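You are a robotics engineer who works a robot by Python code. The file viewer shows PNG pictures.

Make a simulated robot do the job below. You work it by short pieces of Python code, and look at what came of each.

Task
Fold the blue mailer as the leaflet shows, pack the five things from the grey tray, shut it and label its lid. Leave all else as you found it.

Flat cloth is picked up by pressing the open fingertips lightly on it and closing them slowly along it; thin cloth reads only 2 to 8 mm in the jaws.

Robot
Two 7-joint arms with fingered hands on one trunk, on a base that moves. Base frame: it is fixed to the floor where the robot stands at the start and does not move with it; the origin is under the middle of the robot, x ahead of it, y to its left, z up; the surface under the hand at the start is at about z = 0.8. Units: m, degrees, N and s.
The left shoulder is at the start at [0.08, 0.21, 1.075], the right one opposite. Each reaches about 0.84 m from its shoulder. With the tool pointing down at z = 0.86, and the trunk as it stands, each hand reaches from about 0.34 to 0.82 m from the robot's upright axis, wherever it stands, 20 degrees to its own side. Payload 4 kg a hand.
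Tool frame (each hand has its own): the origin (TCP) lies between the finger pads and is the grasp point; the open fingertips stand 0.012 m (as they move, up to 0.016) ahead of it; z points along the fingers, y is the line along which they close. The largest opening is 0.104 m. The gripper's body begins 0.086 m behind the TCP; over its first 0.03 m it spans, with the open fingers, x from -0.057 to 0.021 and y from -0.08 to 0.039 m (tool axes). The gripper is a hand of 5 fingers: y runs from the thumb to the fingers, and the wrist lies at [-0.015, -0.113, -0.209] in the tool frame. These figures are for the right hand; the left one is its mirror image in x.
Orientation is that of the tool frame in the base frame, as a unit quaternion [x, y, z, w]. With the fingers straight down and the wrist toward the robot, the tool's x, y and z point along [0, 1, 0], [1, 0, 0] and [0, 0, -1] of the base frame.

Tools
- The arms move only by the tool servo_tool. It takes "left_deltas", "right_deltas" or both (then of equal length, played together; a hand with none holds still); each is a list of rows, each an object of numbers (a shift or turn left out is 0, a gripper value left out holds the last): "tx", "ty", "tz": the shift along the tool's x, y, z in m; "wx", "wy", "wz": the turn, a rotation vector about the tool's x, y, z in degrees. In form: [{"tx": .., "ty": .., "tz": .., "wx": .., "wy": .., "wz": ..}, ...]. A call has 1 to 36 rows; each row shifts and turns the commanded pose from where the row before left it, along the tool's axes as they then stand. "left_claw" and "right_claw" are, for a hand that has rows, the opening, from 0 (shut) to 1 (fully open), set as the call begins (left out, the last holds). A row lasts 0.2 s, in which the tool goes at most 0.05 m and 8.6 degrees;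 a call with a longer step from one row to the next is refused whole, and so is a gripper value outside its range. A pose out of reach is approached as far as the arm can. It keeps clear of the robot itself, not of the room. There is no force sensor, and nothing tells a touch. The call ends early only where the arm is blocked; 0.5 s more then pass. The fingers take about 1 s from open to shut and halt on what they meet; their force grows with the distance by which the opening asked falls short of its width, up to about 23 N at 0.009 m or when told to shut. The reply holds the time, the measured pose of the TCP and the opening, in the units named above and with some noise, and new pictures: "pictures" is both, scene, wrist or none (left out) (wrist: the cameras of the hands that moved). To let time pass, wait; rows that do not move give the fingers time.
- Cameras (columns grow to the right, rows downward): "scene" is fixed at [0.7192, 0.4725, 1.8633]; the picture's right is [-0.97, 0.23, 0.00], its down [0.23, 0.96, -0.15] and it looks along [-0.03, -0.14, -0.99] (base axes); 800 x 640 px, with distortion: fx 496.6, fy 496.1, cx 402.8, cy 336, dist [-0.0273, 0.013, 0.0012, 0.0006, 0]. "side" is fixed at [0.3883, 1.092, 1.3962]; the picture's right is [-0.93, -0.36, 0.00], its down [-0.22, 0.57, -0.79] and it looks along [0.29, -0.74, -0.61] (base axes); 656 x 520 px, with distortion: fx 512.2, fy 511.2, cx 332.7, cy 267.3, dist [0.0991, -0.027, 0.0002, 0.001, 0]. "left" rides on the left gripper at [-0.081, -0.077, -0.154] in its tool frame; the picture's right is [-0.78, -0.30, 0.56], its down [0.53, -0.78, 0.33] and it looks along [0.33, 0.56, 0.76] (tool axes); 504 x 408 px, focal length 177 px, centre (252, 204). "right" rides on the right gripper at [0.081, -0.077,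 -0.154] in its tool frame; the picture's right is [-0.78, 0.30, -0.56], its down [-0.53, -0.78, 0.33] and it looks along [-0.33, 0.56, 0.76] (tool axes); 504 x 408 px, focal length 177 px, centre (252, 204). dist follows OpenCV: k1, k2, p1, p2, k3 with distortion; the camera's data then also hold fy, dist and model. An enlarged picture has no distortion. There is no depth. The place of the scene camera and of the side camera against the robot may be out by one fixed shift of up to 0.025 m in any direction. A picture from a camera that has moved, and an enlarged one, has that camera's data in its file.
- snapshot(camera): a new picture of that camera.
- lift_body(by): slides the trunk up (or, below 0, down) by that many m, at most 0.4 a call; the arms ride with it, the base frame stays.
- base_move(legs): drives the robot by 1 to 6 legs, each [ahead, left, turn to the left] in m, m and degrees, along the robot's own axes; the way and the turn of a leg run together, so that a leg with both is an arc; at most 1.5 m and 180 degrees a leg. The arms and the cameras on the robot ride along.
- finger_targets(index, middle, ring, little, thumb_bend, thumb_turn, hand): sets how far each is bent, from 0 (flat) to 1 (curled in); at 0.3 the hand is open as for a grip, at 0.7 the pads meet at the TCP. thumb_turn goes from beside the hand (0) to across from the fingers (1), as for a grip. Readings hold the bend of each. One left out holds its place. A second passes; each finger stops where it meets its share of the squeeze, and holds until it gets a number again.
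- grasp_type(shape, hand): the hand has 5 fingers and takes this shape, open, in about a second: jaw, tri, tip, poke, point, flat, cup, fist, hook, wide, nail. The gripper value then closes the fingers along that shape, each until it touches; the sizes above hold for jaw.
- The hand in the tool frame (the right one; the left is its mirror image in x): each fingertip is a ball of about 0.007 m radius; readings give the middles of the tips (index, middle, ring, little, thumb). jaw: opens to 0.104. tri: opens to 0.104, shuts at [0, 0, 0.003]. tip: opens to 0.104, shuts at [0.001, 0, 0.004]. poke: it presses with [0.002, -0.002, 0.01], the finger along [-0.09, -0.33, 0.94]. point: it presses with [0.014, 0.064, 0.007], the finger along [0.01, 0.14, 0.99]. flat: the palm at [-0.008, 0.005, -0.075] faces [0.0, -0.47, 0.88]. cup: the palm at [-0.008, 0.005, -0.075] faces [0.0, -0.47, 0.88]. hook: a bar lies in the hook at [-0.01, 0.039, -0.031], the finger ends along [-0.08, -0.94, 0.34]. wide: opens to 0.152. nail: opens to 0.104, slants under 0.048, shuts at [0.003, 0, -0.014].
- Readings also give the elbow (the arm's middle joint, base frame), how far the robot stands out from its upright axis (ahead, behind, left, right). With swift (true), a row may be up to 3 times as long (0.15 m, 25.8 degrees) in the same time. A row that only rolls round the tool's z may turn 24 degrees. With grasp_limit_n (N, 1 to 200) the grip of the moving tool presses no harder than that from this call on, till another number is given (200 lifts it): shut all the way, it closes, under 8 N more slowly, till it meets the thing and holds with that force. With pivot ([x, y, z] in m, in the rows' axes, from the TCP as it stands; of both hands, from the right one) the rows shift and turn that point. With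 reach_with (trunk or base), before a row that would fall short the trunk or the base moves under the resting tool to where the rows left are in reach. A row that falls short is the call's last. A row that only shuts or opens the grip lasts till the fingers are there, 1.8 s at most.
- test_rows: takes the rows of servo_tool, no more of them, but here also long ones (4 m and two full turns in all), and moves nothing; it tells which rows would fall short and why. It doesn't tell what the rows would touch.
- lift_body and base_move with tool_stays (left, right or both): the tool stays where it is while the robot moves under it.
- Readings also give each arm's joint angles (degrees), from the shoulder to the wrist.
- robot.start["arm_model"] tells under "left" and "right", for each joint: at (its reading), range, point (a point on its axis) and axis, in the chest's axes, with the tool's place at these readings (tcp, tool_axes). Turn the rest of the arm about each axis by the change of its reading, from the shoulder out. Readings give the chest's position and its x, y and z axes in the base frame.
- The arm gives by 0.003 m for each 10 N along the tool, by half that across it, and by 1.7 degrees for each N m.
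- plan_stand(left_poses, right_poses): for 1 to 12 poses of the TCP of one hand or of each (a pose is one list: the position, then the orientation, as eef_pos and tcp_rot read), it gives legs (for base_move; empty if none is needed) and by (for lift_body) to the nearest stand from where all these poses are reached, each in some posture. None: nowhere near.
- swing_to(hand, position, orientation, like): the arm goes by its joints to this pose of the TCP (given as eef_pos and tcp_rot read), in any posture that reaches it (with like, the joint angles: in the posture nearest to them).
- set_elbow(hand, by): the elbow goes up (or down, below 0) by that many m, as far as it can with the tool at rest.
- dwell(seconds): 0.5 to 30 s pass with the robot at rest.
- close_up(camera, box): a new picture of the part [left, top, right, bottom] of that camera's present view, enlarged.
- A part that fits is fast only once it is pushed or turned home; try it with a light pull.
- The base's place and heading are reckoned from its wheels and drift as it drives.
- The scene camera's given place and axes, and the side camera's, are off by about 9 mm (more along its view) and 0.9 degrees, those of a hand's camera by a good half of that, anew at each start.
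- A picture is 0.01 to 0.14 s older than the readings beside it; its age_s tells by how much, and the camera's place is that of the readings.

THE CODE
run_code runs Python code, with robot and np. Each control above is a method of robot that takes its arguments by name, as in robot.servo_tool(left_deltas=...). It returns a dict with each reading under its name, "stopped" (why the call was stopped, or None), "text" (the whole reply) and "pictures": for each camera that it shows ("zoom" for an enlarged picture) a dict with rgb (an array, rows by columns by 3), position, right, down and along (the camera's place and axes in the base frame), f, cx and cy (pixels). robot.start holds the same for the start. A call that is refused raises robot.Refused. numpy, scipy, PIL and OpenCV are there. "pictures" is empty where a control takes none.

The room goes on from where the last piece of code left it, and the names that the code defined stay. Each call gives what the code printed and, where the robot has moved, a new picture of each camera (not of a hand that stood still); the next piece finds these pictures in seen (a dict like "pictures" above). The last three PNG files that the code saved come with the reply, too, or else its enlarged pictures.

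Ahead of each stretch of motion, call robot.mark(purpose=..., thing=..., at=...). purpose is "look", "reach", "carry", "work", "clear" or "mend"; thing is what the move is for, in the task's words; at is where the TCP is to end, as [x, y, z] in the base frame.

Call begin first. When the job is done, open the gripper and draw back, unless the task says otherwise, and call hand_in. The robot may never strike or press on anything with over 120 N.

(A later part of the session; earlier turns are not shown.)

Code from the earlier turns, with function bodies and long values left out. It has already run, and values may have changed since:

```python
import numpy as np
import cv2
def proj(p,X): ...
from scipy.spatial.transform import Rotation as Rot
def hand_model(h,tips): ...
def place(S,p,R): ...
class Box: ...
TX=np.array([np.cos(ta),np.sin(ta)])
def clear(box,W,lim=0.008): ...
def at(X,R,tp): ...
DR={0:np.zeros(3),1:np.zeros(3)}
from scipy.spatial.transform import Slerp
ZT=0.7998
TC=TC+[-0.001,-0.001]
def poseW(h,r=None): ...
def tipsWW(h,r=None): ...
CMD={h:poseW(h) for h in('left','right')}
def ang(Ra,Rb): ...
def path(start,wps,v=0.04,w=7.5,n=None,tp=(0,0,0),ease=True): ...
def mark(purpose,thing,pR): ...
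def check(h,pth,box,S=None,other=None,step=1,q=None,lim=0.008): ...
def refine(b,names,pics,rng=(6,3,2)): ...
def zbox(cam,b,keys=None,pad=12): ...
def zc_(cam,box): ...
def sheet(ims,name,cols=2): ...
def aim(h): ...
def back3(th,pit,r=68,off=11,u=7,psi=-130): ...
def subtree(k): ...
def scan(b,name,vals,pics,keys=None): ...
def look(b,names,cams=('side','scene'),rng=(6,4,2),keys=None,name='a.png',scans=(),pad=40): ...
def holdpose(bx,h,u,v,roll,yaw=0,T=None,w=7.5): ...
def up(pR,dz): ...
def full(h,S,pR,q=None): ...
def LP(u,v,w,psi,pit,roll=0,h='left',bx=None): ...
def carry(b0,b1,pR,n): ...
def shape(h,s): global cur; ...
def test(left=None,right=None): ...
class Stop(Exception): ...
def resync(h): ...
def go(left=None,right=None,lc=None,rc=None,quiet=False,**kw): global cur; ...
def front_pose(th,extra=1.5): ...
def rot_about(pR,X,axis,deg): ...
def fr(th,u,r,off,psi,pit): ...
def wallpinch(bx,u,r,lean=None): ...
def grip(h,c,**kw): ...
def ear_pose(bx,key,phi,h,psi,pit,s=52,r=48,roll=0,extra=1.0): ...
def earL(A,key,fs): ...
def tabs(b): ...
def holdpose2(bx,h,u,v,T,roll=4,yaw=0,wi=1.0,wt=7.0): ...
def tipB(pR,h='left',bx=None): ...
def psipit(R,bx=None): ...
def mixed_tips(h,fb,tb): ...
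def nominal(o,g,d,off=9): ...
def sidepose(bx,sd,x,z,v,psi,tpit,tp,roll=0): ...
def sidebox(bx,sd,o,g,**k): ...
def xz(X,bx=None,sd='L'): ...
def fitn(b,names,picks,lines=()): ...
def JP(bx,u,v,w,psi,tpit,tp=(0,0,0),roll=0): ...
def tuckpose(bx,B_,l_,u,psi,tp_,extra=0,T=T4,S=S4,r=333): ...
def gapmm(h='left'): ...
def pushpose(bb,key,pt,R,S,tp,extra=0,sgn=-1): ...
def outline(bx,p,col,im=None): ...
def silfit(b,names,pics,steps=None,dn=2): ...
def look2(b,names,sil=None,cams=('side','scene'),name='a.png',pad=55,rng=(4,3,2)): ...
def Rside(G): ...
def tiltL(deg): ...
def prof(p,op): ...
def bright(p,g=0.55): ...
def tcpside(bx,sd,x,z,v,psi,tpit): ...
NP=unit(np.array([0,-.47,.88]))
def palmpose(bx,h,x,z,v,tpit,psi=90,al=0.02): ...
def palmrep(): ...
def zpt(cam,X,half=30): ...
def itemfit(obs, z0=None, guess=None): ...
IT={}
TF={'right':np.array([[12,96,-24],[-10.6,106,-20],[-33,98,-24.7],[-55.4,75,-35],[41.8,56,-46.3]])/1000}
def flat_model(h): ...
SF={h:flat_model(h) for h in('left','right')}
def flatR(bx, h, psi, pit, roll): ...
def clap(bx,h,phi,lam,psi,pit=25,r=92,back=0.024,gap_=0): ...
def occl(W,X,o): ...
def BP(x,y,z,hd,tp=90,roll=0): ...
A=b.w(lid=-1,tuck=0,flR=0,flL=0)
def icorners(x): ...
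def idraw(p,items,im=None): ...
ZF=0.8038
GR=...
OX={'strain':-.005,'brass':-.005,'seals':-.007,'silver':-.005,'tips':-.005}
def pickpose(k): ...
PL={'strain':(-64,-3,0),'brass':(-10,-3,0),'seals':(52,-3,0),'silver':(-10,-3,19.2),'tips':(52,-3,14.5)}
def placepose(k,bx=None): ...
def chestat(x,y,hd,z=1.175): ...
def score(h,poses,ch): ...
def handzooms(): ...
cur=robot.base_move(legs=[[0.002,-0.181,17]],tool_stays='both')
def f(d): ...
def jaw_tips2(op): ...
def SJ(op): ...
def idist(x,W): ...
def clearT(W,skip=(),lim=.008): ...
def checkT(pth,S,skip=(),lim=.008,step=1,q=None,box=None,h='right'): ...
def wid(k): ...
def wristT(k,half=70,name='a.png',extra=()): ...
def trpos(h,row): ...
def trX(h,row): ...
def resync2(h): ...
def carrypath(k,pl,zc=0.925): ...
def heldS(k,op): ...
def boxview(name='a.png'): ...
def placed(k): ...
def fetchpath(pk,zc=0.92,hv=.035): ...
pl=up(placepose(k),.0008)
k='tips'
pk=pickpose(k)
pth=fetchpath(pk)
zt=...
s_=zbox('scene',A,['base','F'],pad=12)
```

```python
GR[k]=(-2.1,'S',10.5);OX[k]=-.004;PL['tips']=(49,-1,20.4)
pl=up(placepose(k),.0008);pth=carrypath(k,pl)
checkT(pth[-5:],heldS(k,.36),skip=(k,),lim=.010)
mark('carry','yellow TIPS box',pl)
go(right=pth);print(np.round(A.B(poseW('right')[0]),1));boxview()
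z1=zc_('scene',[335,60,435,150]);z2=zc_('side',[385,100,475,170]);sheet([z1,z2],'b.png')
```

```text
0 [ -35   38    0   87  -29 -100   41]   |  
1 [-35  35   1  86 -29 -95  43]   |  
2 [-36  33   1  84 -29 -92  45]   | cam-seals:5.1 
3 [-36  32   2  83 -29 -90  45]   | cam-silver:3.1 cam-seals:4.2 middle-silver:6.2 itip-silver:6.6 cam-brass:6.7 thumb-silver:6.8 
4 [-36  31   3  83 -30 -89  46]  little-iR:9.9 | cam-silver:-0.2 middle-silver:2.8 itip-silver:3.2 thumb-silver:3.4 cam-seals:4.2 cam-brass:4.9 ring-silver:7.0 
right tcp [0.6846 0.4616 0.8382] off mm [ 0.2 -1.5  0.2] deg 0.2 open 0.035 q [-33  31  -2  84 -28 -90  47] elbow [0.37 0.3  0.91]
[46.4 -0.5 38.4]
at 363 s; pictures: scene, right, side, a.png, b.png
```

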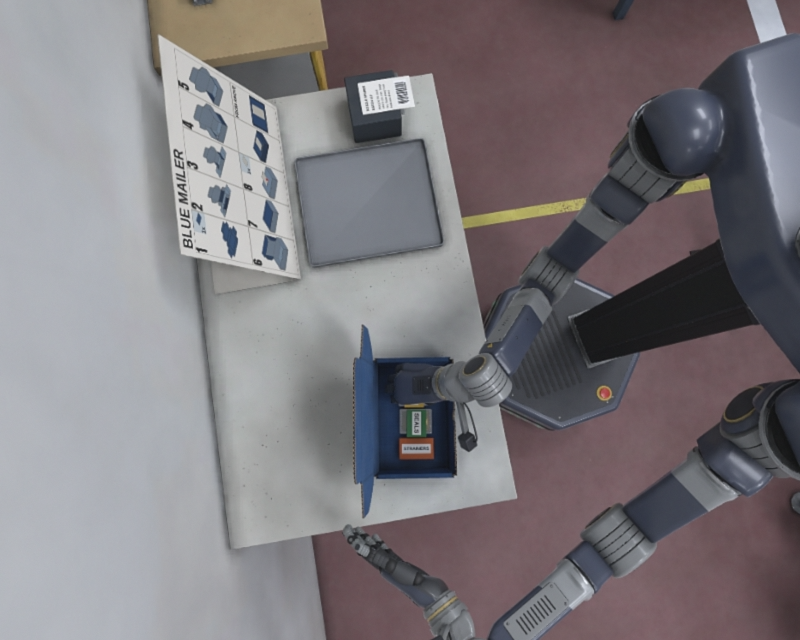

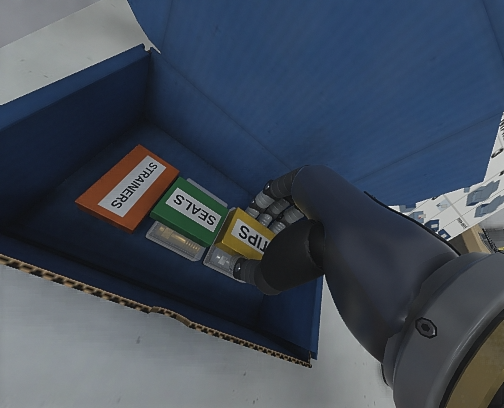

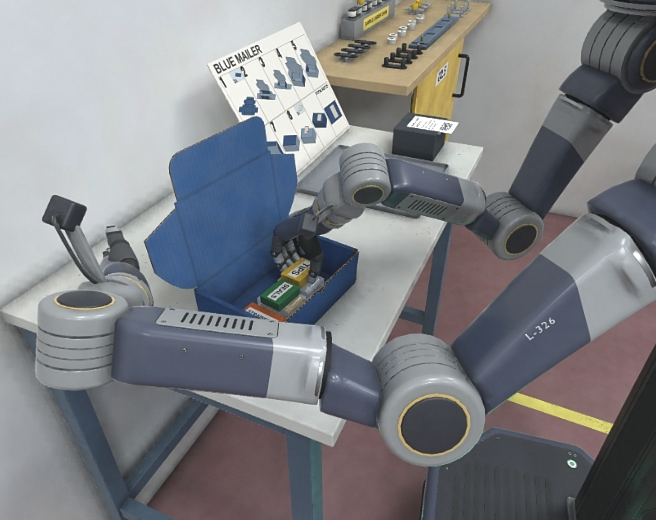

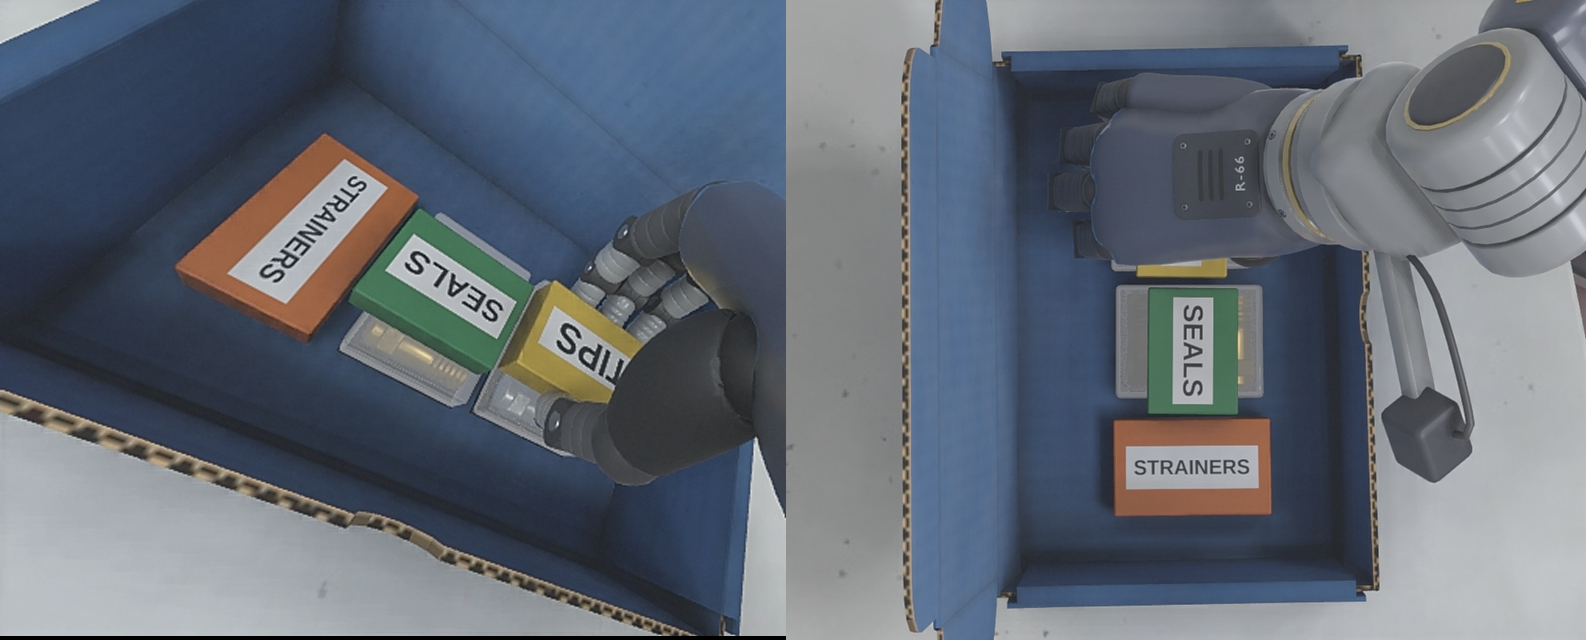

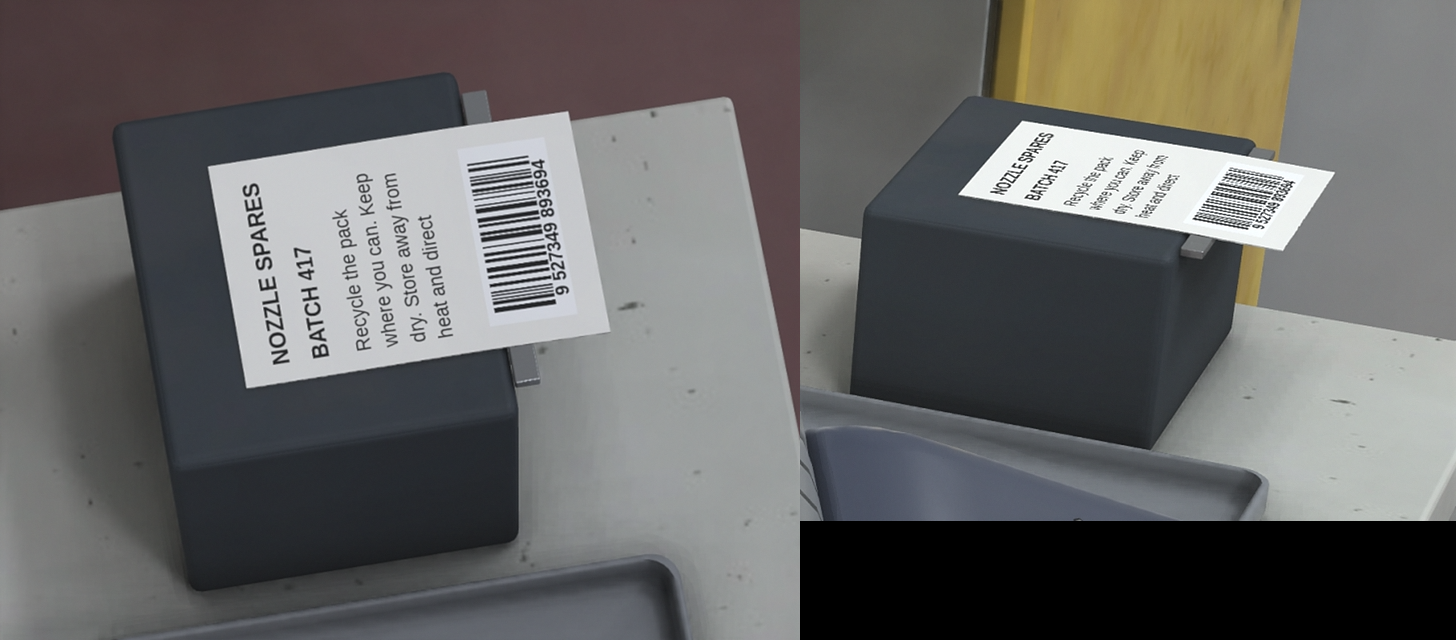

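```python
placed('tips')
dirv=lambda u,v,w,bx=None:(bx or A).R@np.array([u,v,w])/1000
def sh(pR,u=0,v=0,w=0): return (pR[0]+dirv(u,v,w),pR[1])
waitR,_=clap(A,'right',0,-1,25,gap_=22)
preR=sh(waitR,8,-45,0)
p0,R0=CMD['right'];sl=Slerp([0,1],Rot.from_matrix([R0,preR[1]]))
w1=(p0+[0,0,.025],R0);w2=(A.W(62,-5,105),sl(.05).as_matrix());w3=(A.W(110,-8,135),sl(.5).as_matrix())
print(np.round(A.B(preR[0])),ang(R0,preR[1]))
pth=path(CMD['right'],[w1,w2,w3,preR],v=[.02,.035,.04,.04],w=8.2);print(len(pth))
q=checkT(pth,SJ(.53),lim=.015)
for f_ in(0,.25,.5,.75,1):
    T_=jaw_tips2(.53)*(1-f_)+TF['right']*f_;T_[:4]+=np.array([0,.3,1])*.018*4*f_*(1-f_);print(f_,clear(A,place(hand_model('right',T_),*preR),.03))
```

```text
[161. -22. 199.] 81.35370587553565
13
0 [-33  32  -2  84 -28 -91  46]  little-iR:11.3 little-sR:12.6 little-eBR:14.8 | itip-tips:7.4 middle-tips:7.4 thumb-tips:7.7 ring-tips:8.9 middle-silver:11.7 thumb-silver:11.9 itip-silver:12.3 
1 [-34  34  -1  86 -28 -94  44]   |  
2 [-33  34   1  93 -26 -99  41]   |  
3 [-33  32   6  99 -22 -98  42]   |  
4 [-32  29  10 104 -16 -97  43]   |  
5 [-31  26  14 109  -9 -95  45]   |  
6 [-29  23  19 112  -1 -92  47]   |  
7 [-28  20  23 115   7 -90  49]   |  
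8 [-27  16  26 118  15 -87  52]   |  
9 [-25  13  30 120  23 -85  54]   |  
10 [-24  10  33 122  32 -81  57]   |  
11 [-23   6  35 123  40 -78  60]   |  
12 [-22   4  36 124  44 -76  62]   |  
0 
0.25 
0.5 
0.75 middle-flR:16.8 itip-flR:17.0
1 middle-flR:19.5 itip-flR:19.7
at 363 s; pictures: none, as the robot has not moved
```

```python
mark('clear','yellow TIPS box',up(CMD['right'],.1))
grip('right',0.53,quiet=True)
mark('reach','side flaps of the lid',waitR)
go(right=pth)
shape('right','flat')
b=look2(A,['x','y','hd','F','B','lid','flR','flL','tuck'],sil=['x','y','hd','B'])
def tipdraw(p):
    im=np.array(p['rgb']).copy()
    for h in('left','right'):
        for X in tipsWW(h):
            z=(X-p['position'])@p['along']
            if z>.03:
                u,v=proj(p,[X])[0];cv2.circle(im,(int(u*16),int(v*16)),int(.007/z*p['f']*16),(0,255,0),1,cv2.LINE_AA,4)
    return im
sheet([tipdraw(zpt('scene',tipsWW('left')[1],35)),tipdraw(zpt('scene',tipsWW('right')[1],35))],'b.png')
print(np.array(cur['right_fingertips'])*1000,np.array(cur['left_fingertips'])*1000)
```

```text
right tcp [0.6388 0.3555 0.9988] off mm [-0.7  1.  -0.2] deg 0.2 open 0.0548 q [-18   4  32 124  44 -76  62] elbow [0.27 0.23 0.87]
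x 0.6946 y 0.5066 hd -12.03 F=86.9 B=86.8 lid=-1.2 tuck=1.6 eFR=90.0 eBR=90.0 flR=-0.6 oR=90.0 sR=90.0 iR=90.0 eFL=90.0 eBL=90.0 flL=-0.9 oL=90.0 sL=90.0 iL=90.0 | n [364, 640] unsure: []
[[ 10.7  93.7 -21.6]
 [-11.1 101.4 -13.8]
 [-32.6  94.9 -21.3]
 [-54.4  70.5 -30.8]
 [ 45.3  54.3 -44.7]] [[-12.5  96.1 -24.6]
 [ 10.  106.  -20. ]
 [ 32.9  98.6 -24.3]
 [ 55.1  74.7 -36.1]
 [-39.6  57.1 -46.6]]
at 368 s; pictures: scene, right, side, a.png, b.png
```

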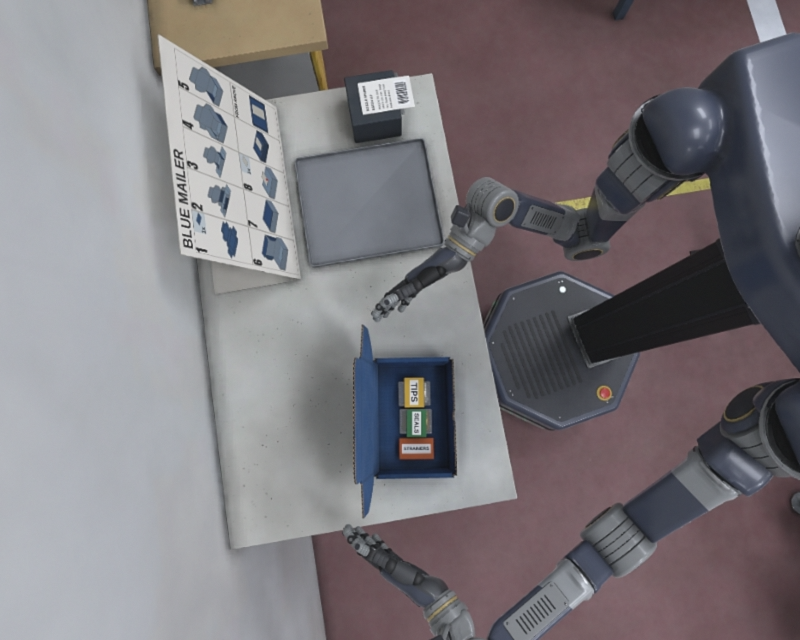

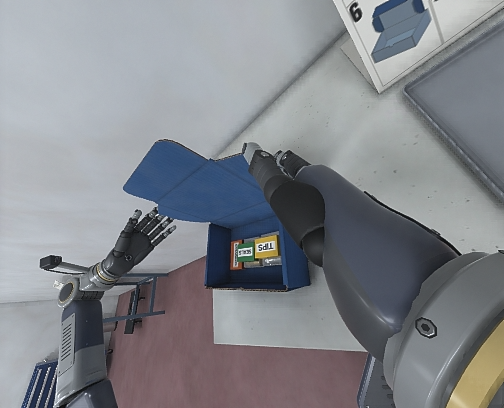

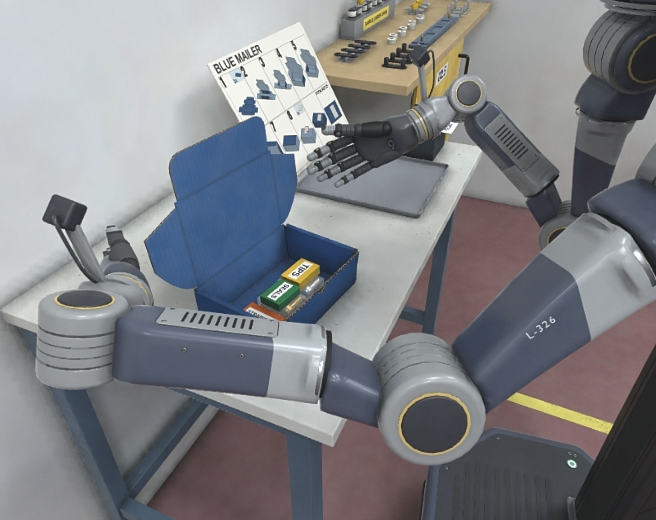

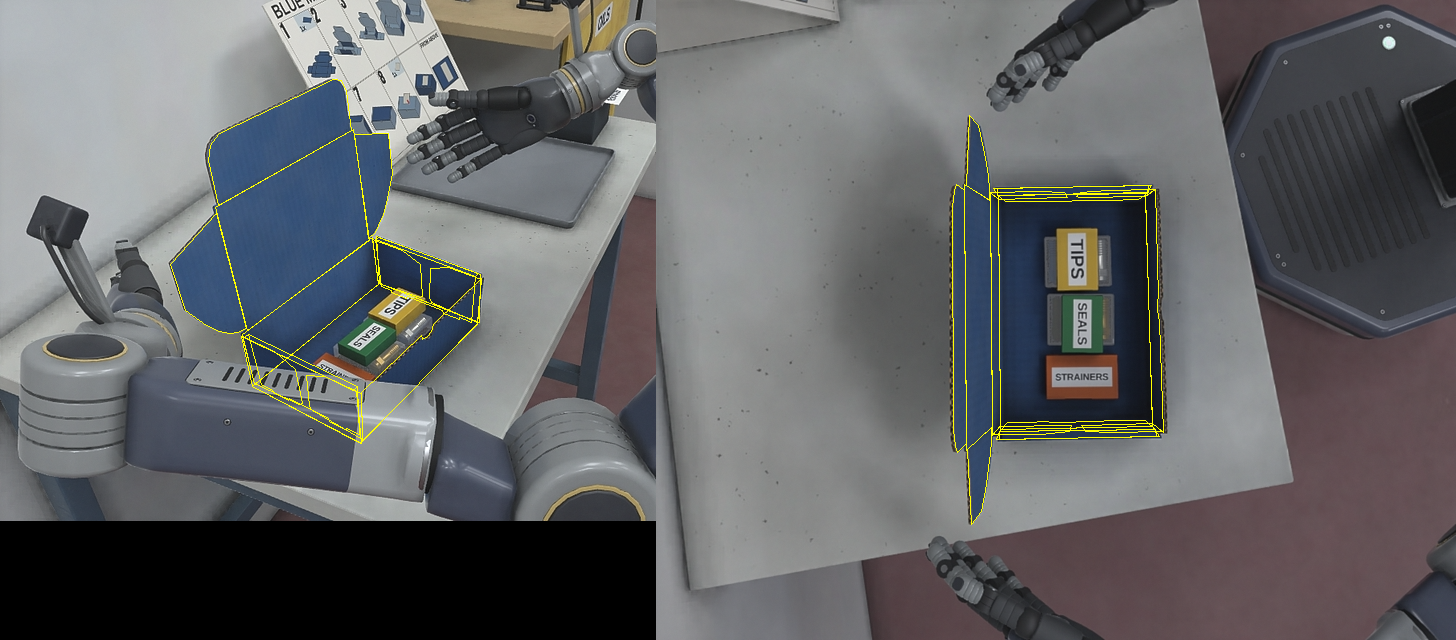

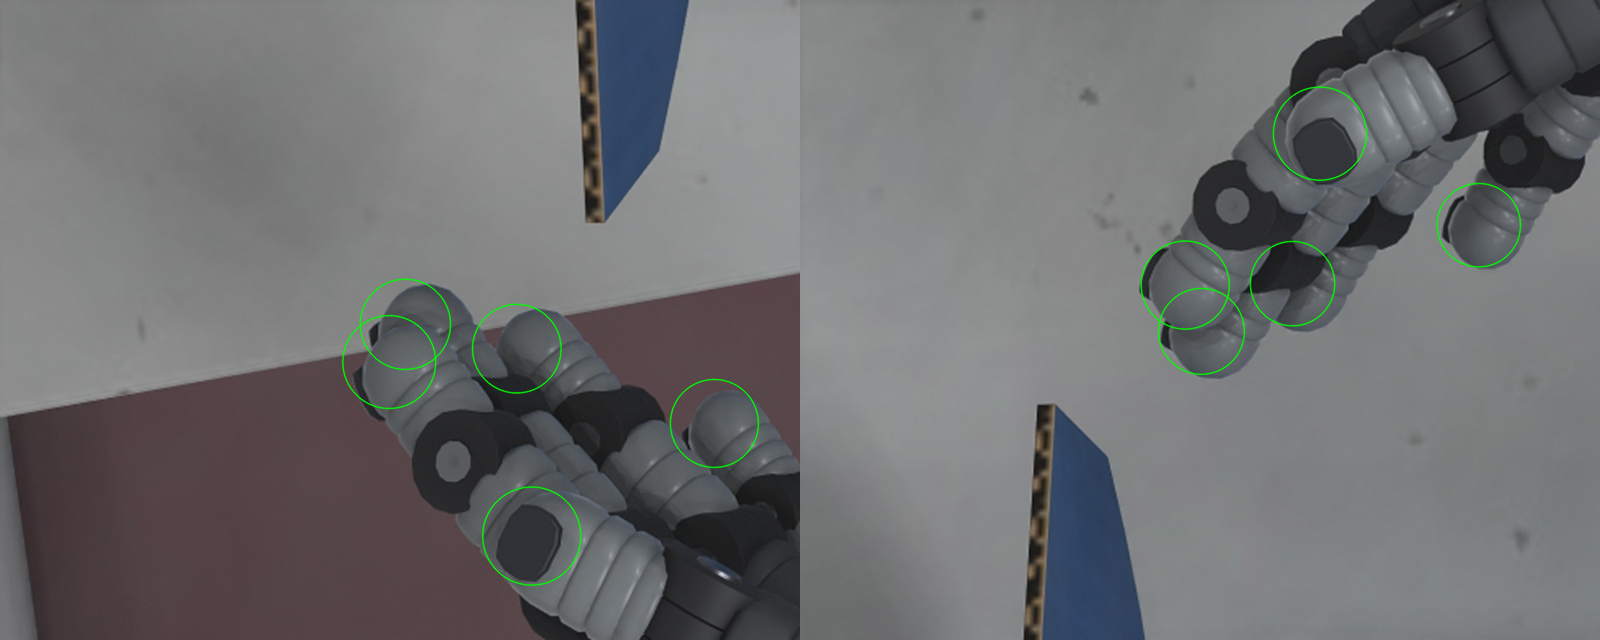

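```python
A=b.w(tuck=1,flR=-.5,flL=-.5)
DR[2]=DR[2]+[-.002,.0005,0]
for h in CMD: CMD[h]=(CMD[h][0]+[-.002,.0005,0],CMD[h][1])
ST1=[(0,-1,25,14,.028),(0,-1,25,0,.028),(10,5,24,0,.028),(25,9,17,0,.027),(45,10,9,0,.026)]
def clappath(ST,v=.012,w=4):
    P={};B_=None
    for h in('left','right'):
        L=[clap(A,h,ph,la,ps,gap_=g_,back=bk) for ph,la,ps,g_,bk in ST];P[h]=[l[0] for l in L];B_=[l[1] for l in L]
    return P,B_
P,B_=clappath(ST1)
for h in P: check(h,P[h],B_,S=SF[h],lim=.008)
aR=path(CMD['right'],[sh(waitR,0,3,0),P['right'][0]],v=.022,tp=TF['right'][1]);aL=path(CMD['left'],[P['left'][0]],n=len(aR),tp=TF['left'][1])
print(len(aR));check('right',aR,A,S=SF['right'],lim=.016);check('left',aL,A,S=SF['left'],lim=.016)
```

```text
0 [ 30  55 -23  50  85 -88  25]   
1 [ 31  53 -24  55  85 -87  27]  ring-flL:0.0 index-flL:2.9 middle-flL:4.0 itip-flL:4.7 
2 [ 34  49 -25  61  85 -88  30]  ring-flL:0.0 middle-flL:5.2 index-flL:5.8 itip-flL:7.7 
3 [ 38  41 -26  76  81 -84  38]  ring-flL:0.0 middle-flL:5.8 index-flL:7.2 
4 [ 41  31 -28  90  73 -78  47]  ring-flL:0.0 middle-flL:5.7 index-flL:7.0 
0 [-18  14  31 113  40 -76  59]   
1 [-20  14  30 114  38 -74  61]  ring-flR:0.0 index-flR:2.9 middle-flR:4.0 itip-flR:4.7 
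2 [-22   9  30 118  37 -72  65]  ring-flR:0.0 middle-flR:5.2 index-flR:5.8 itip-flR:7.7 
3 [-29   2  26 124  24 -63  79]  ring-flR:0.0 middle-flR:5.8 index-flR:7.2 
4 [-37  -1  19 126   0 -58 101]  ring-flR:0.0 middle-flR:5.7 index-flR:7.0 
4
0 [-18   8  32 120  43 -77  61]  itip-flR:13.5 middle-flR:14.5 
1 [-17  13  32 115  41 -77  59]   
2 [-16  15  32 113  41 -78  58]   
3 [-17  14  31 113  40 -76  59]  ring-flR:13.4 index-flR:15.9 itip-flR:16.0 
0 [ 30  58 -22  44  86 -89  22]   
1 [ 30  57 -23  46  86 -89  23]   
2 [ 30  56 -24  49  86 -88  24]  ring-flL:15.9 
3 [ 31  55 -24  50  87 -87  25]  ring-flL:13.4 index-flL:15.9 itip-flL:16.0
at 368 s; pictures: none, as the robot has not moved
```

```python
aR=path(CMD['right'],[sh(waitR,6,-12,0),P['right'][0]],v=.02,tp=TF['right'][1]);aL=path(CMD['left'],[P['left'][0]],n=len(aR),tp=TF['left'][1])
fR=path(P['right'][0],P['right'][1:],v=.009,w=4,tp=TF['right'][1]);fL=path(P['left'][0],P['left'][1:],n=len(fR),v=.009,w=4,tp=TF['left'][1])
print(len(aR),len(fR),len(fL))
mark('work','side flaps of the lid',P['right'][-1])
go(left=aL+fL,right=aR+fR)
def lidlook(b,names=('lid','flR','flL'),scans=(),name='a.png',cams=('side','scene','left','right')):
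    pics=[zbox(c,b,None,pad=20) for c in cams]
    for s_ in scans: b=scan(b,s_[0],np.arange(*s_[1:4]),pics[:2],*s_[4:])
    b=refine(b,list(names),pics[:2],rng=(6,4,2));globals()['PICS']=pics
    sheet([b.draw(bright(p,.75)) for p in pics],name);return b
b=lidlook(B_[-1],scans=[('lid',-5,35,2),('flR',5,80,3),('flL',5,80,3)])
```

```text
4 10 10
left tcp [0.6828 0.614  0.9937] off mm [-0.6  4.8  1.1] deg 1.2 open 0.0 q [ 38  30 -22  91  70 -80  47] elbow [0.32 0.73 0.9 ]
right tcp [0.6411 0.4135 0.9919] off mm [-1.5 -4.  -0.7] deg 1.1 open 0.0 q [-35  -2  17 127  -1 -58 102] elbow [0.24 0.2  0.88]
x 0.6946 y 0.5066 hd -12.03 F=86.9 B=86.8 lid=12.6 tuck=1.0 eFR=90.0 eBR=90.0 flR=43.0 oR=90.0 sR=90.0 iR=90.0 eFL=90.0 eBL=90.0 flL=32.9 oL=90.0 sL=90.0 iL=90.0 | n [103, 366] unsure: []
at 372 s; pictures: scene, right, left, side, a.png
```

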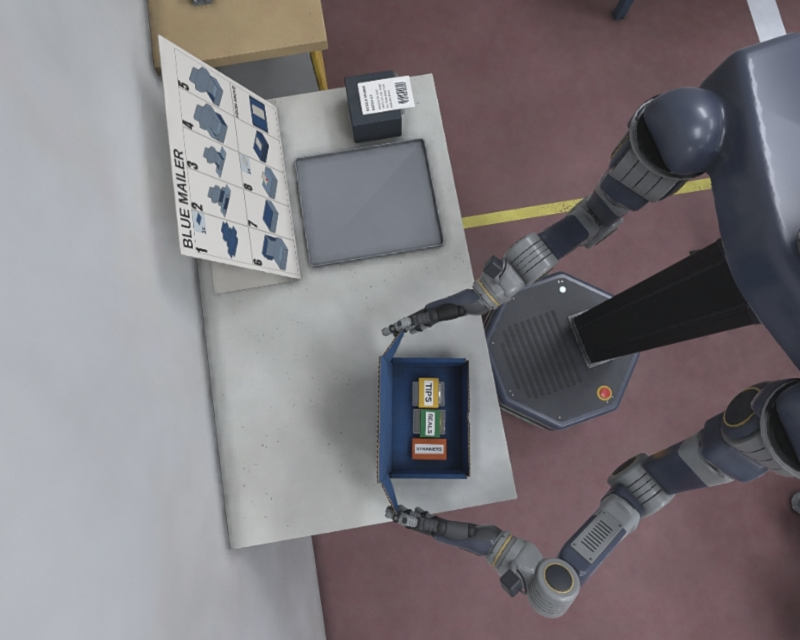

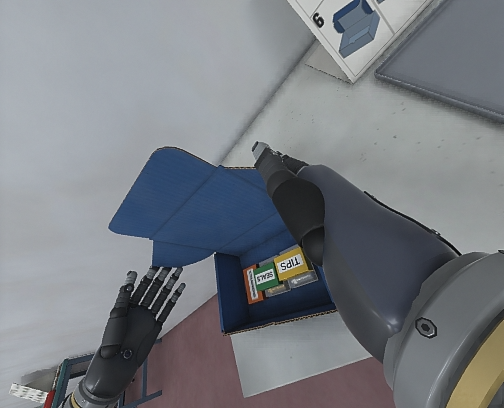

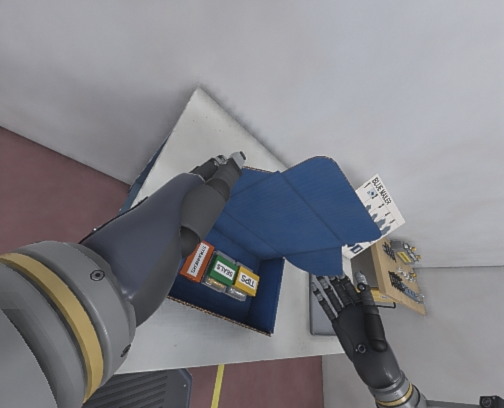

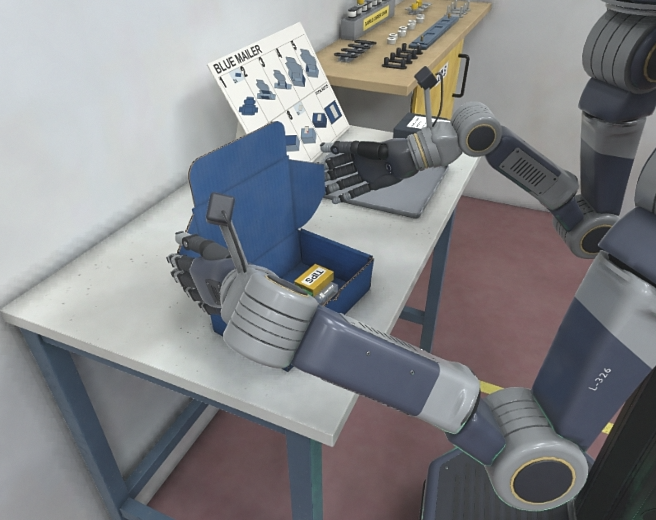

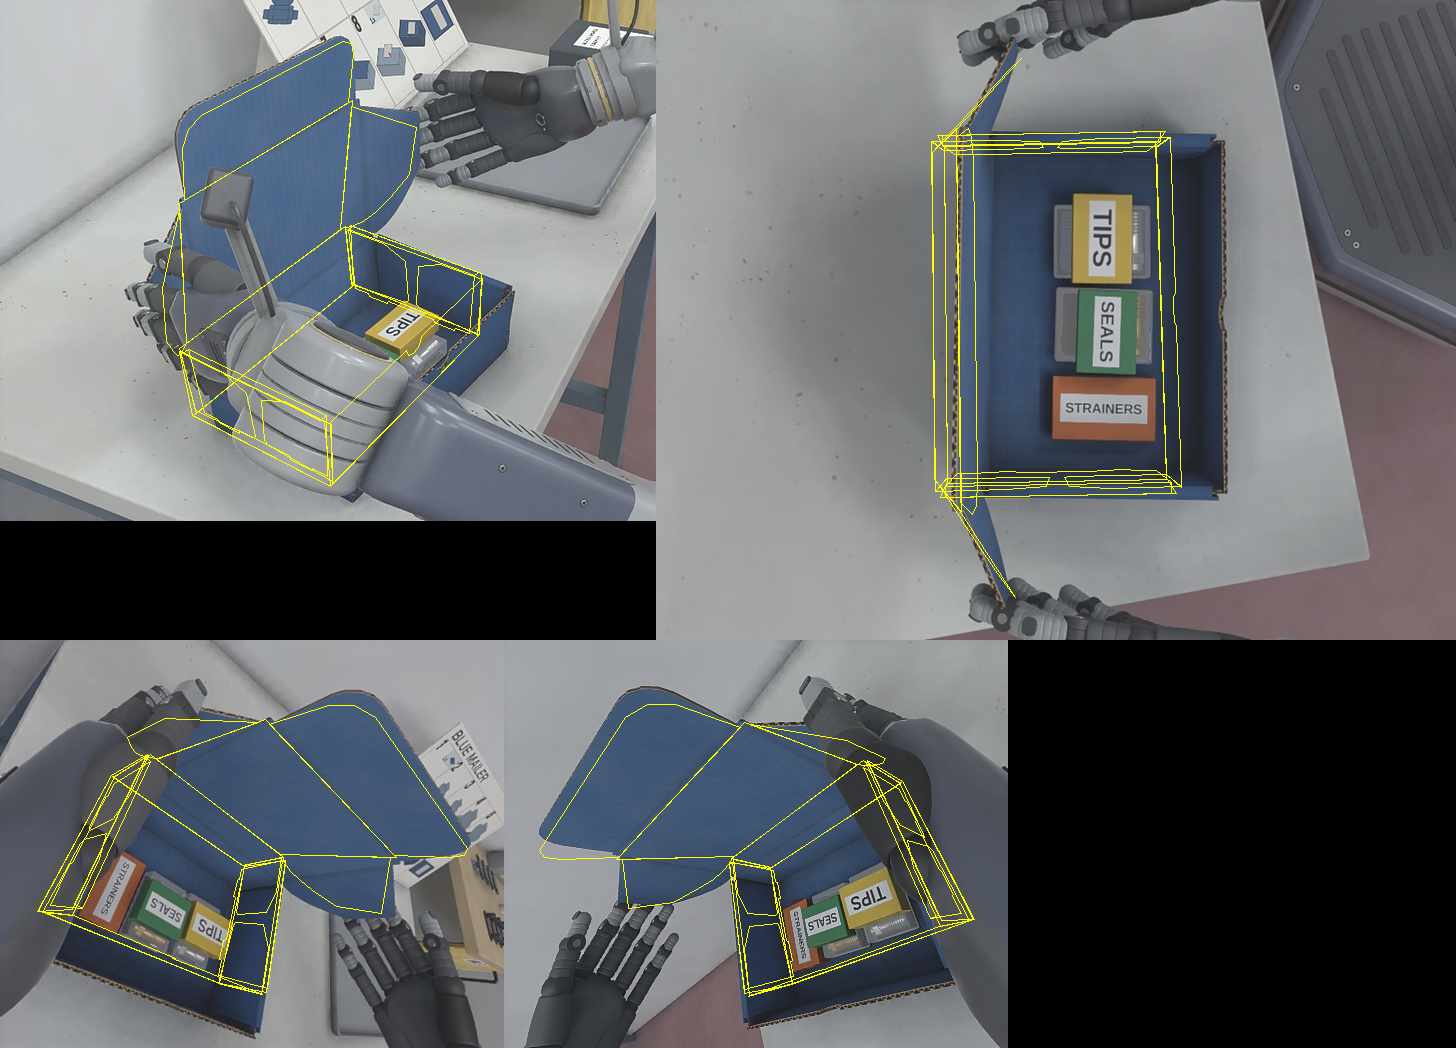

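```python
b=Box(A.x-.028,A.y+.006,A.hd,**{**A.a,'lid':2,'flR':28,'flL':28})
b=look2(b,['x','y','hd','B','lid','flR','flL','tuck'],sil=['x','y','hd','lid'])
for h in('left','right'): print(h,[np.round(b.B(X)).astype(int).tolist() for X in tipsWW(h)],np.round((np.array(cur[h+'_fingertips'])-TF[h])*1000,1).tolist(),clear(b,place(SF[h],*poseW(h)),.008))
def tablemargin(bx): return [round(float((bx.W(u,-78,0)-np.r_[TC[:2],ZT])@TX*1000)) for u in(-117,117)]
print(tablemargin(b))
sheet([tipdraw(zpt('scene',b.pt('flL',-160,238,0),35)),tipdraw(zpt('scene',b.pt('flR',160,238,0),35)),bright(zpt('left',b.pt('flR',165,238,0),45)),bright(zpt('right',b.pt('flL',-165,238,0),45))],'b.png')
```

```text
x 0.6671 y 0.5129 hd -13.62 F=86.9 B=90.1 lid=-4.6 tuck=7.1 eFR=90.0 eBR=90.0 flR=33.3 oR=90.0 sR=90.0 iR=90.0 eFL=90.0 eBL=90.0 flL=29.1 oL=90.0 sL=90.0 iL=90.0 | n [288, 708] unsure: []
left [[-165, 71, 174], [-164, 72, 150], [-162, 52, 134], [-166, 20, 124], [-165, 41, 218]] [[0.5, 3.0, -4.2], [-0.9, 2.3, -2.2], [-0.5, -1.8, 1.4], [-0.3, -0.3, -1.1], [2.2, 1.1, -0.3]] ring-flL:-1.1 index-flL:-0.0 itip-flL:-0.0 middle-flL:0.9
right [[159, 82, 172], [157, 81, 149], [163, 63, 130], [164, 30, 122], [163, 50, 218]] [[0.1, 3.1, -2.2], [0.9, -0.3, 0.9], [-1.6, 0.6, -1.1], [-0.5, -1.6, 1.0], [-2.1, -0.5, -1.3]] ring-flR:1.4 index-flR:4.9 middle-flR:6.0
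Traceback (most recent call last):
  File "code203", line 5, in <module>
    print(tablemargin(b))
          ~~~~~~~~~~~^^^
  File "code203", line 4, in tablemargin
    def tablemargin(bx): return [round(float((bx.W(u,-78,0)-np.r_[TC[:2],ZT])@TX*1000)) for u in(-117,117)]
                                             ~~~~~~~~~~~~~~~~~~~~~~~~~~~~~~~~^~~
ValueError: matmul: Input operand 1 has a mismatch in its core dimension 0, with gufunc signature (n?,k),(k,m?)->(n?,m?) (size 2 is different from 3)
at 373 s; pictures: a.png
```

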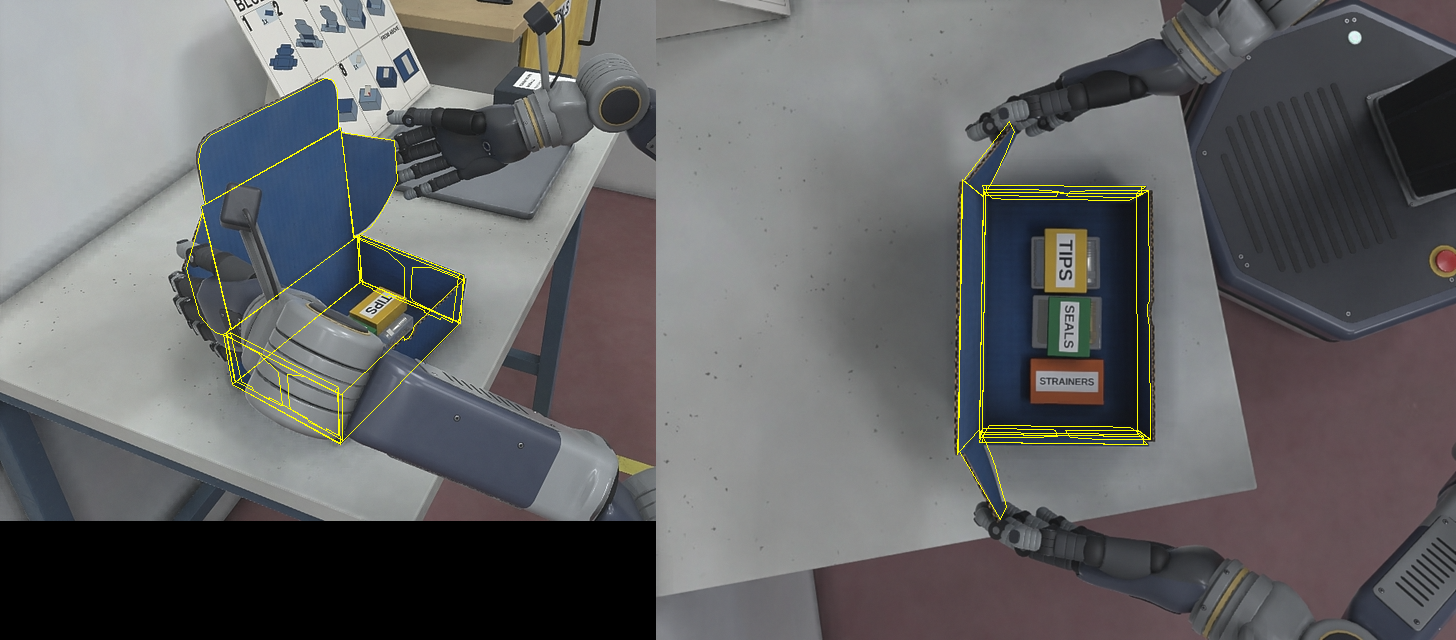

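```python
A=b.w(B=87,lid=-1.3,tuck=2)
def tablemargin(bx): return [round(float((bx.W(u,-78,0)[:2]-np.array(TC[:2]))@np.array(TX)[:2]*1000)) for u in(-117,117)]
print(tablemargin(A))
def FP(bx,h,u,v,w,psi,pit,roll=90,i=1):
    sg=1 if h=='right' else -1
    return at(bx.W(sg*u,v,w),flatR(bx,h,psi,pit,roll),TF[h][i])
for h in('left','right'): print(h,np.round(A.B(CMD[h][0]+CMD[h][1]@TF[h][1]),1))
P2={h:[FP(A,h,140,v1,152,12,28),FP(A,h,120,90,152,12,31),FP(A,h,106,95,152,11,33)] for h,v1 in(('left',80),('right',85))}
for h in P2:
    check(h,P2[h],[A.w(flR=f,flL=f) for f in(50,63,69)],S=SF[h],lim=.008)
gR=path(CMD['right'],P2['right'],v=.009,w=4,tp=TF['right'][1]);gL=path(CMD['left'],P2['left'],n=len(gR),tp=TF['left'][1]);print(len(gR),len(gL))
```

```text
[100, 59]
left [-155.    73.2  147.6]
right [151.7  81.7 147.6]
0 [ 36  36 -24  86  73 -84  48]  ring-flL:0.3 little-flL:5.2 middle-flL:6.1 index-flL:6.6 
1 [ 34  38 -27  87  71 -83  54]  little-flL:-7.0 ring-flL:-0.7 middle-flL:5.6 itip-flL:5.7 index-flL:6.4 itip-lid:6.8 
2 [ 32  39 -29  88  68 -82  59]  little-flL:-8.5 ring-flL:-6.8 itip-flL:-3.2 middle-flL:-3.1 index-flL:-2.7 itip-lid:-2.6 middle-lid:-2.1 
0 [-35   5  17 125   2 -65  99]  little-flR:1.8 ring-flR:2.2 
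1 [-35  12  17 122   0 -71 100]  little-flR:-7.0 ring-flR:-0.7 middle-flR:5.6 itip-flR:5.7 index-flR:6.4 itip-lid:6.8 
2 [-37  16  16 118  -3 -73 102]  little-flR:-8.5 ring-flR:-6.8 itip-flR:-3.2 middle-flR:-3.1 index-flR:-2.7 itip-lid:-2.6 middle-lid:-2.1 
7 7
at 373 s; pictures: none, as the robot has not moved
```

```python
mark('work','side flaps of the lid',P2['right'][-1])
go(left=gL,right=gR)
b=Box(A.x+.02,A.y-.004,A.hd,**{**A.a,'flR':85,'flL':85})
b=look2(b,['x','y','hd','lid','flR','flL','tuck'],sil=['x','y','hd','lid'])
def handsrep(b):
    for h in('left','right'): print(h,[np.round(b.B(X)).astype(int).tolist() for X in tipsWW(h)],'defl',np.round((np.array(cur[h+'_fingertips'])-TF[h])@NP*1000,1).tolist(),clear(b,place(SF[h],*poseW(h)),.006))
handsrep(b)
sheet([tipdraw(zpt('scene',b.pt('flL',-135,238,0),35)),tipdraw(zpt('scene',b.pt('flR',135,238,0),35))],'b.png')
```

```text
left tcp [0.6972 0.5596 1.0064] off mm [-0.1  0.3 -0.2] deg 0.4 open 0.0 q [ 31  38 -28  89  67 -83  60] elbow [0.35 0.75 0.93]
right tcp [0.6708 0.4567 1.0063] off mm [-2.  -1.1 -0.3] deg 0.5 open 0.0 q [-38  16  18 119  -3 -74 102] elbow [0.31 0.26 0.88]
x 0.6966 y 0.5255 hd -22.27 F=86.9 B=87.0 lid=-6.0 tuck=4.7 eFR=90.0 eBR=90.0 flR=80.5 oR=90.0 sR=90.0 iR=90.0 eFL=90.0 eBL=90.0 flL=108.6 oL=90.0 sL=90.0 iL=90.0 | n [302, 427] unsure: []
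left [[-97, 58, 175], [-97, 55, 152], [-98, 36, 139], [-99, 1, 134], [-98, 36, 224]] defl [-1.9, 0.4, 0.2, -0.8, -0.8] itip-flL:-6.0 middle-flL:-4.9 ring-flL:1.9 index-flL:3.5
right [[116, 90, 177], [116, 87, 152], [126, 67, 139], [134, 36, 133], [123, 66, 226]] defl [-2.2, -0.3, -2.4, -2.3, -0.9] itip-flR:-1.3 middle-flR:1.2 itip-lid:2.9 middle-lid:4.5 ring-flR:5.5 index-flR:5.6
at 376 s; pictures: scene, right, left, side, a.png, b.png
```

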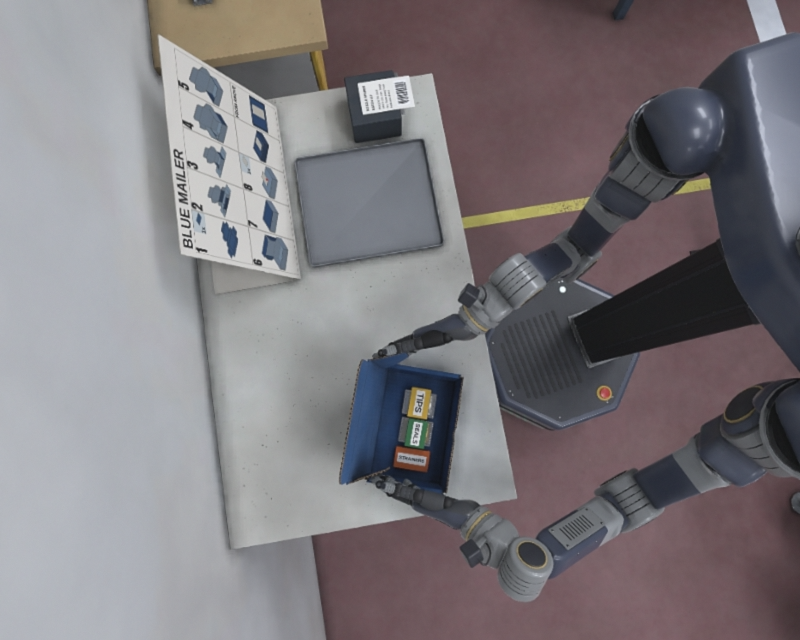

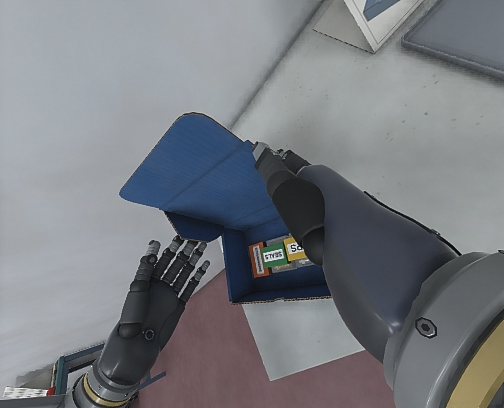

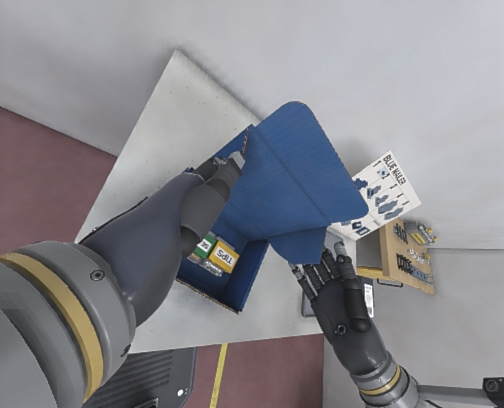

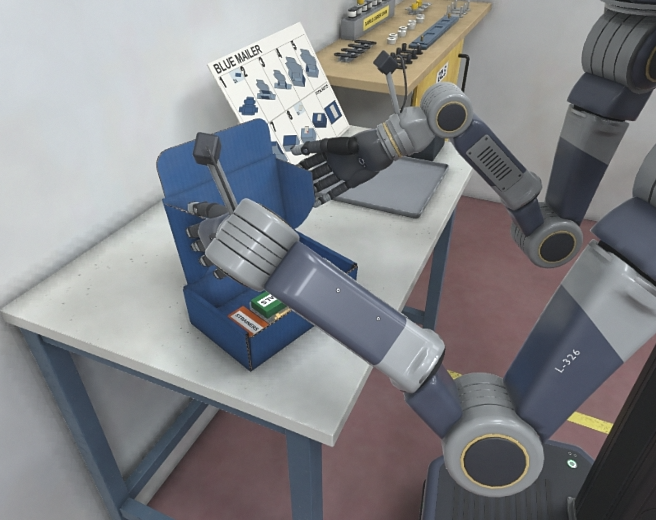

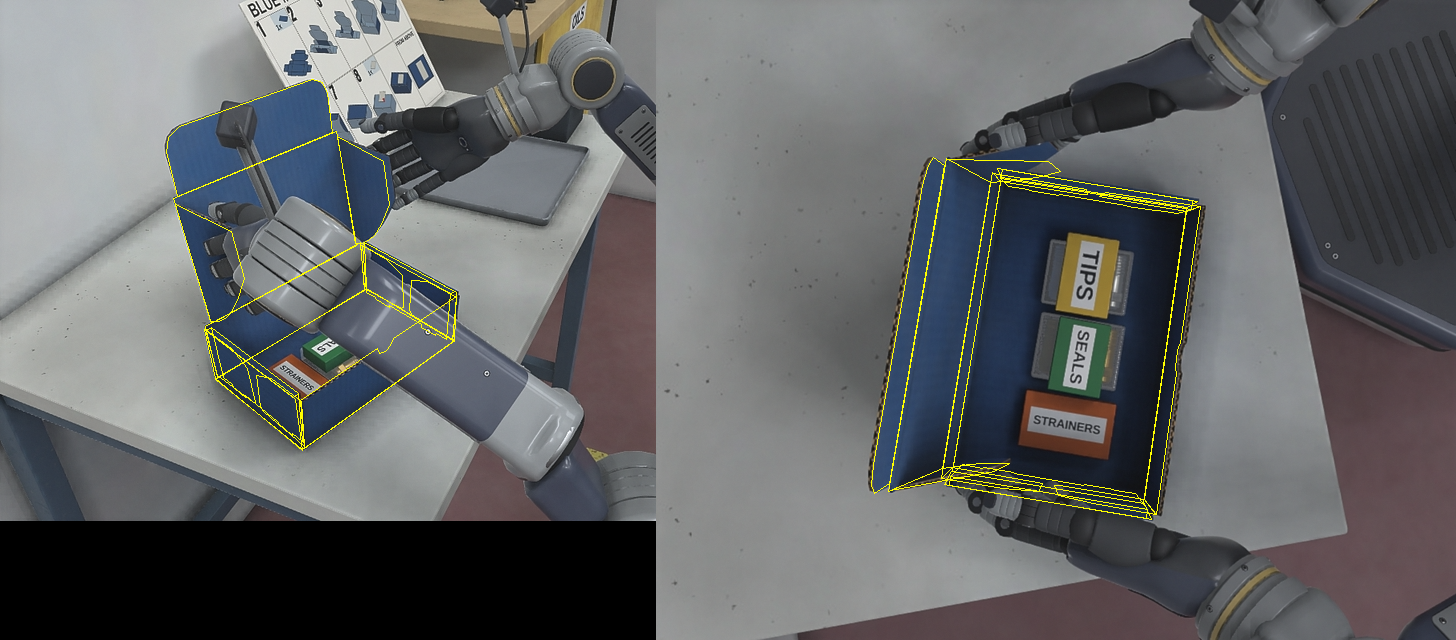

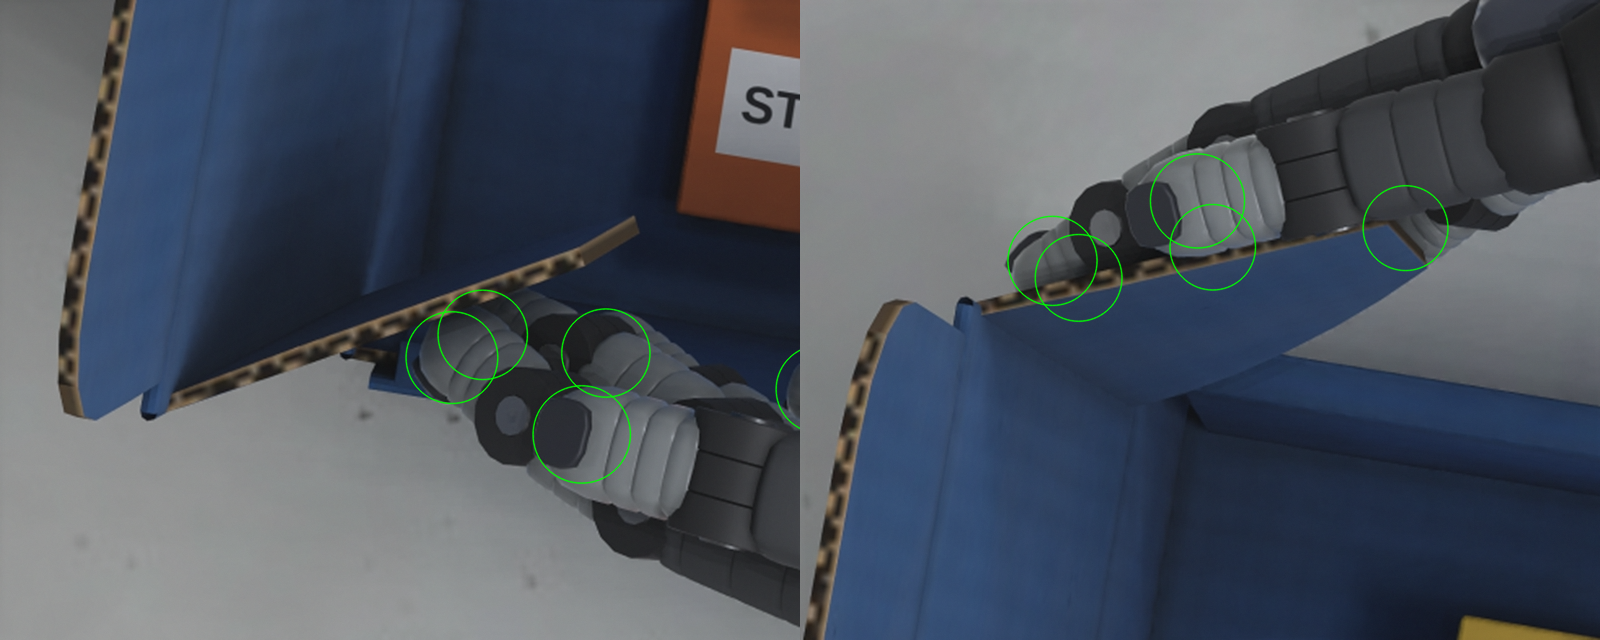

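```python
b=b.w(flR=68,flL=118)
pics=[zbox(c,b,None,pad=20) for c in ('side','scene')]
b=refine(b,['x','y','hd','lid','flR','flL','tuck'],pics,rng=(3,2,1.5))
pw=[zbox(c,b,None,pad=10) for c in ('left','right')]
sheet([b.draw(bright(p,.75)) for p in pics+pw],'a.png');handsrep(b)
def lidco(bx,X):
    R,t=bx.frames()['lid'];q=(X-t)@R*1000;return np.round([q[0],q[1]-146,q[2]],1)
for h in('left','right'): print(h,[lidco(b,X).tolist() for X in tipsWW(h)])
```

```text
x 0.6983 y 0.5272 hd -22.35 F=86.9 B=87.0 lid=-5.2 tuck=5.3 eFR=90.0 eBR=90.0 flR=67.4 oR=90.0 sR=90.0 iR=90.0 eFL=90.0 eBL=90.0 flL=119.8 oL=90.0 sL=90.0 iL=90.0 | n [330, 464] unsure: []
left [[-95, 57, 175], [-94, 54, 152], [-96, 34, 139], [-96, 0, 134], [-96, 35, 224]] defl [-1.9, 0.4, 0.2, -0.8, -0.8] itip-flL:-0.7 middle-flL:0.4
right [[118, 89, 177], [118, 86, 152], [128, 66, 139], [137, 36, 133], [125, 65, 226]] defl [-2.2, -0.3, -2.4, -2.3, -0.9] itip-flR:-1.1 little-flR:-0.6 middle-flR:1.4 ring-flR:1.6 index-flR:2.8 itip-lid:4.5
left [[-95.2, 98.4, 36.2], [-94.4, 75.0, 36.1], [-95.7, 59.5, 53.3], [-96.4, 49.7, 86.8], [-95.7, 144.1, 65.3]]
right [[117.7, 104.7, 4.9], [118.1, 79.7, 4.1], [127.8, 64.3, 21.9], [136.6, 54.0, 51.3], [125.2, 149.9, 35.2]]
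at 376 s; pictures: a.png
```

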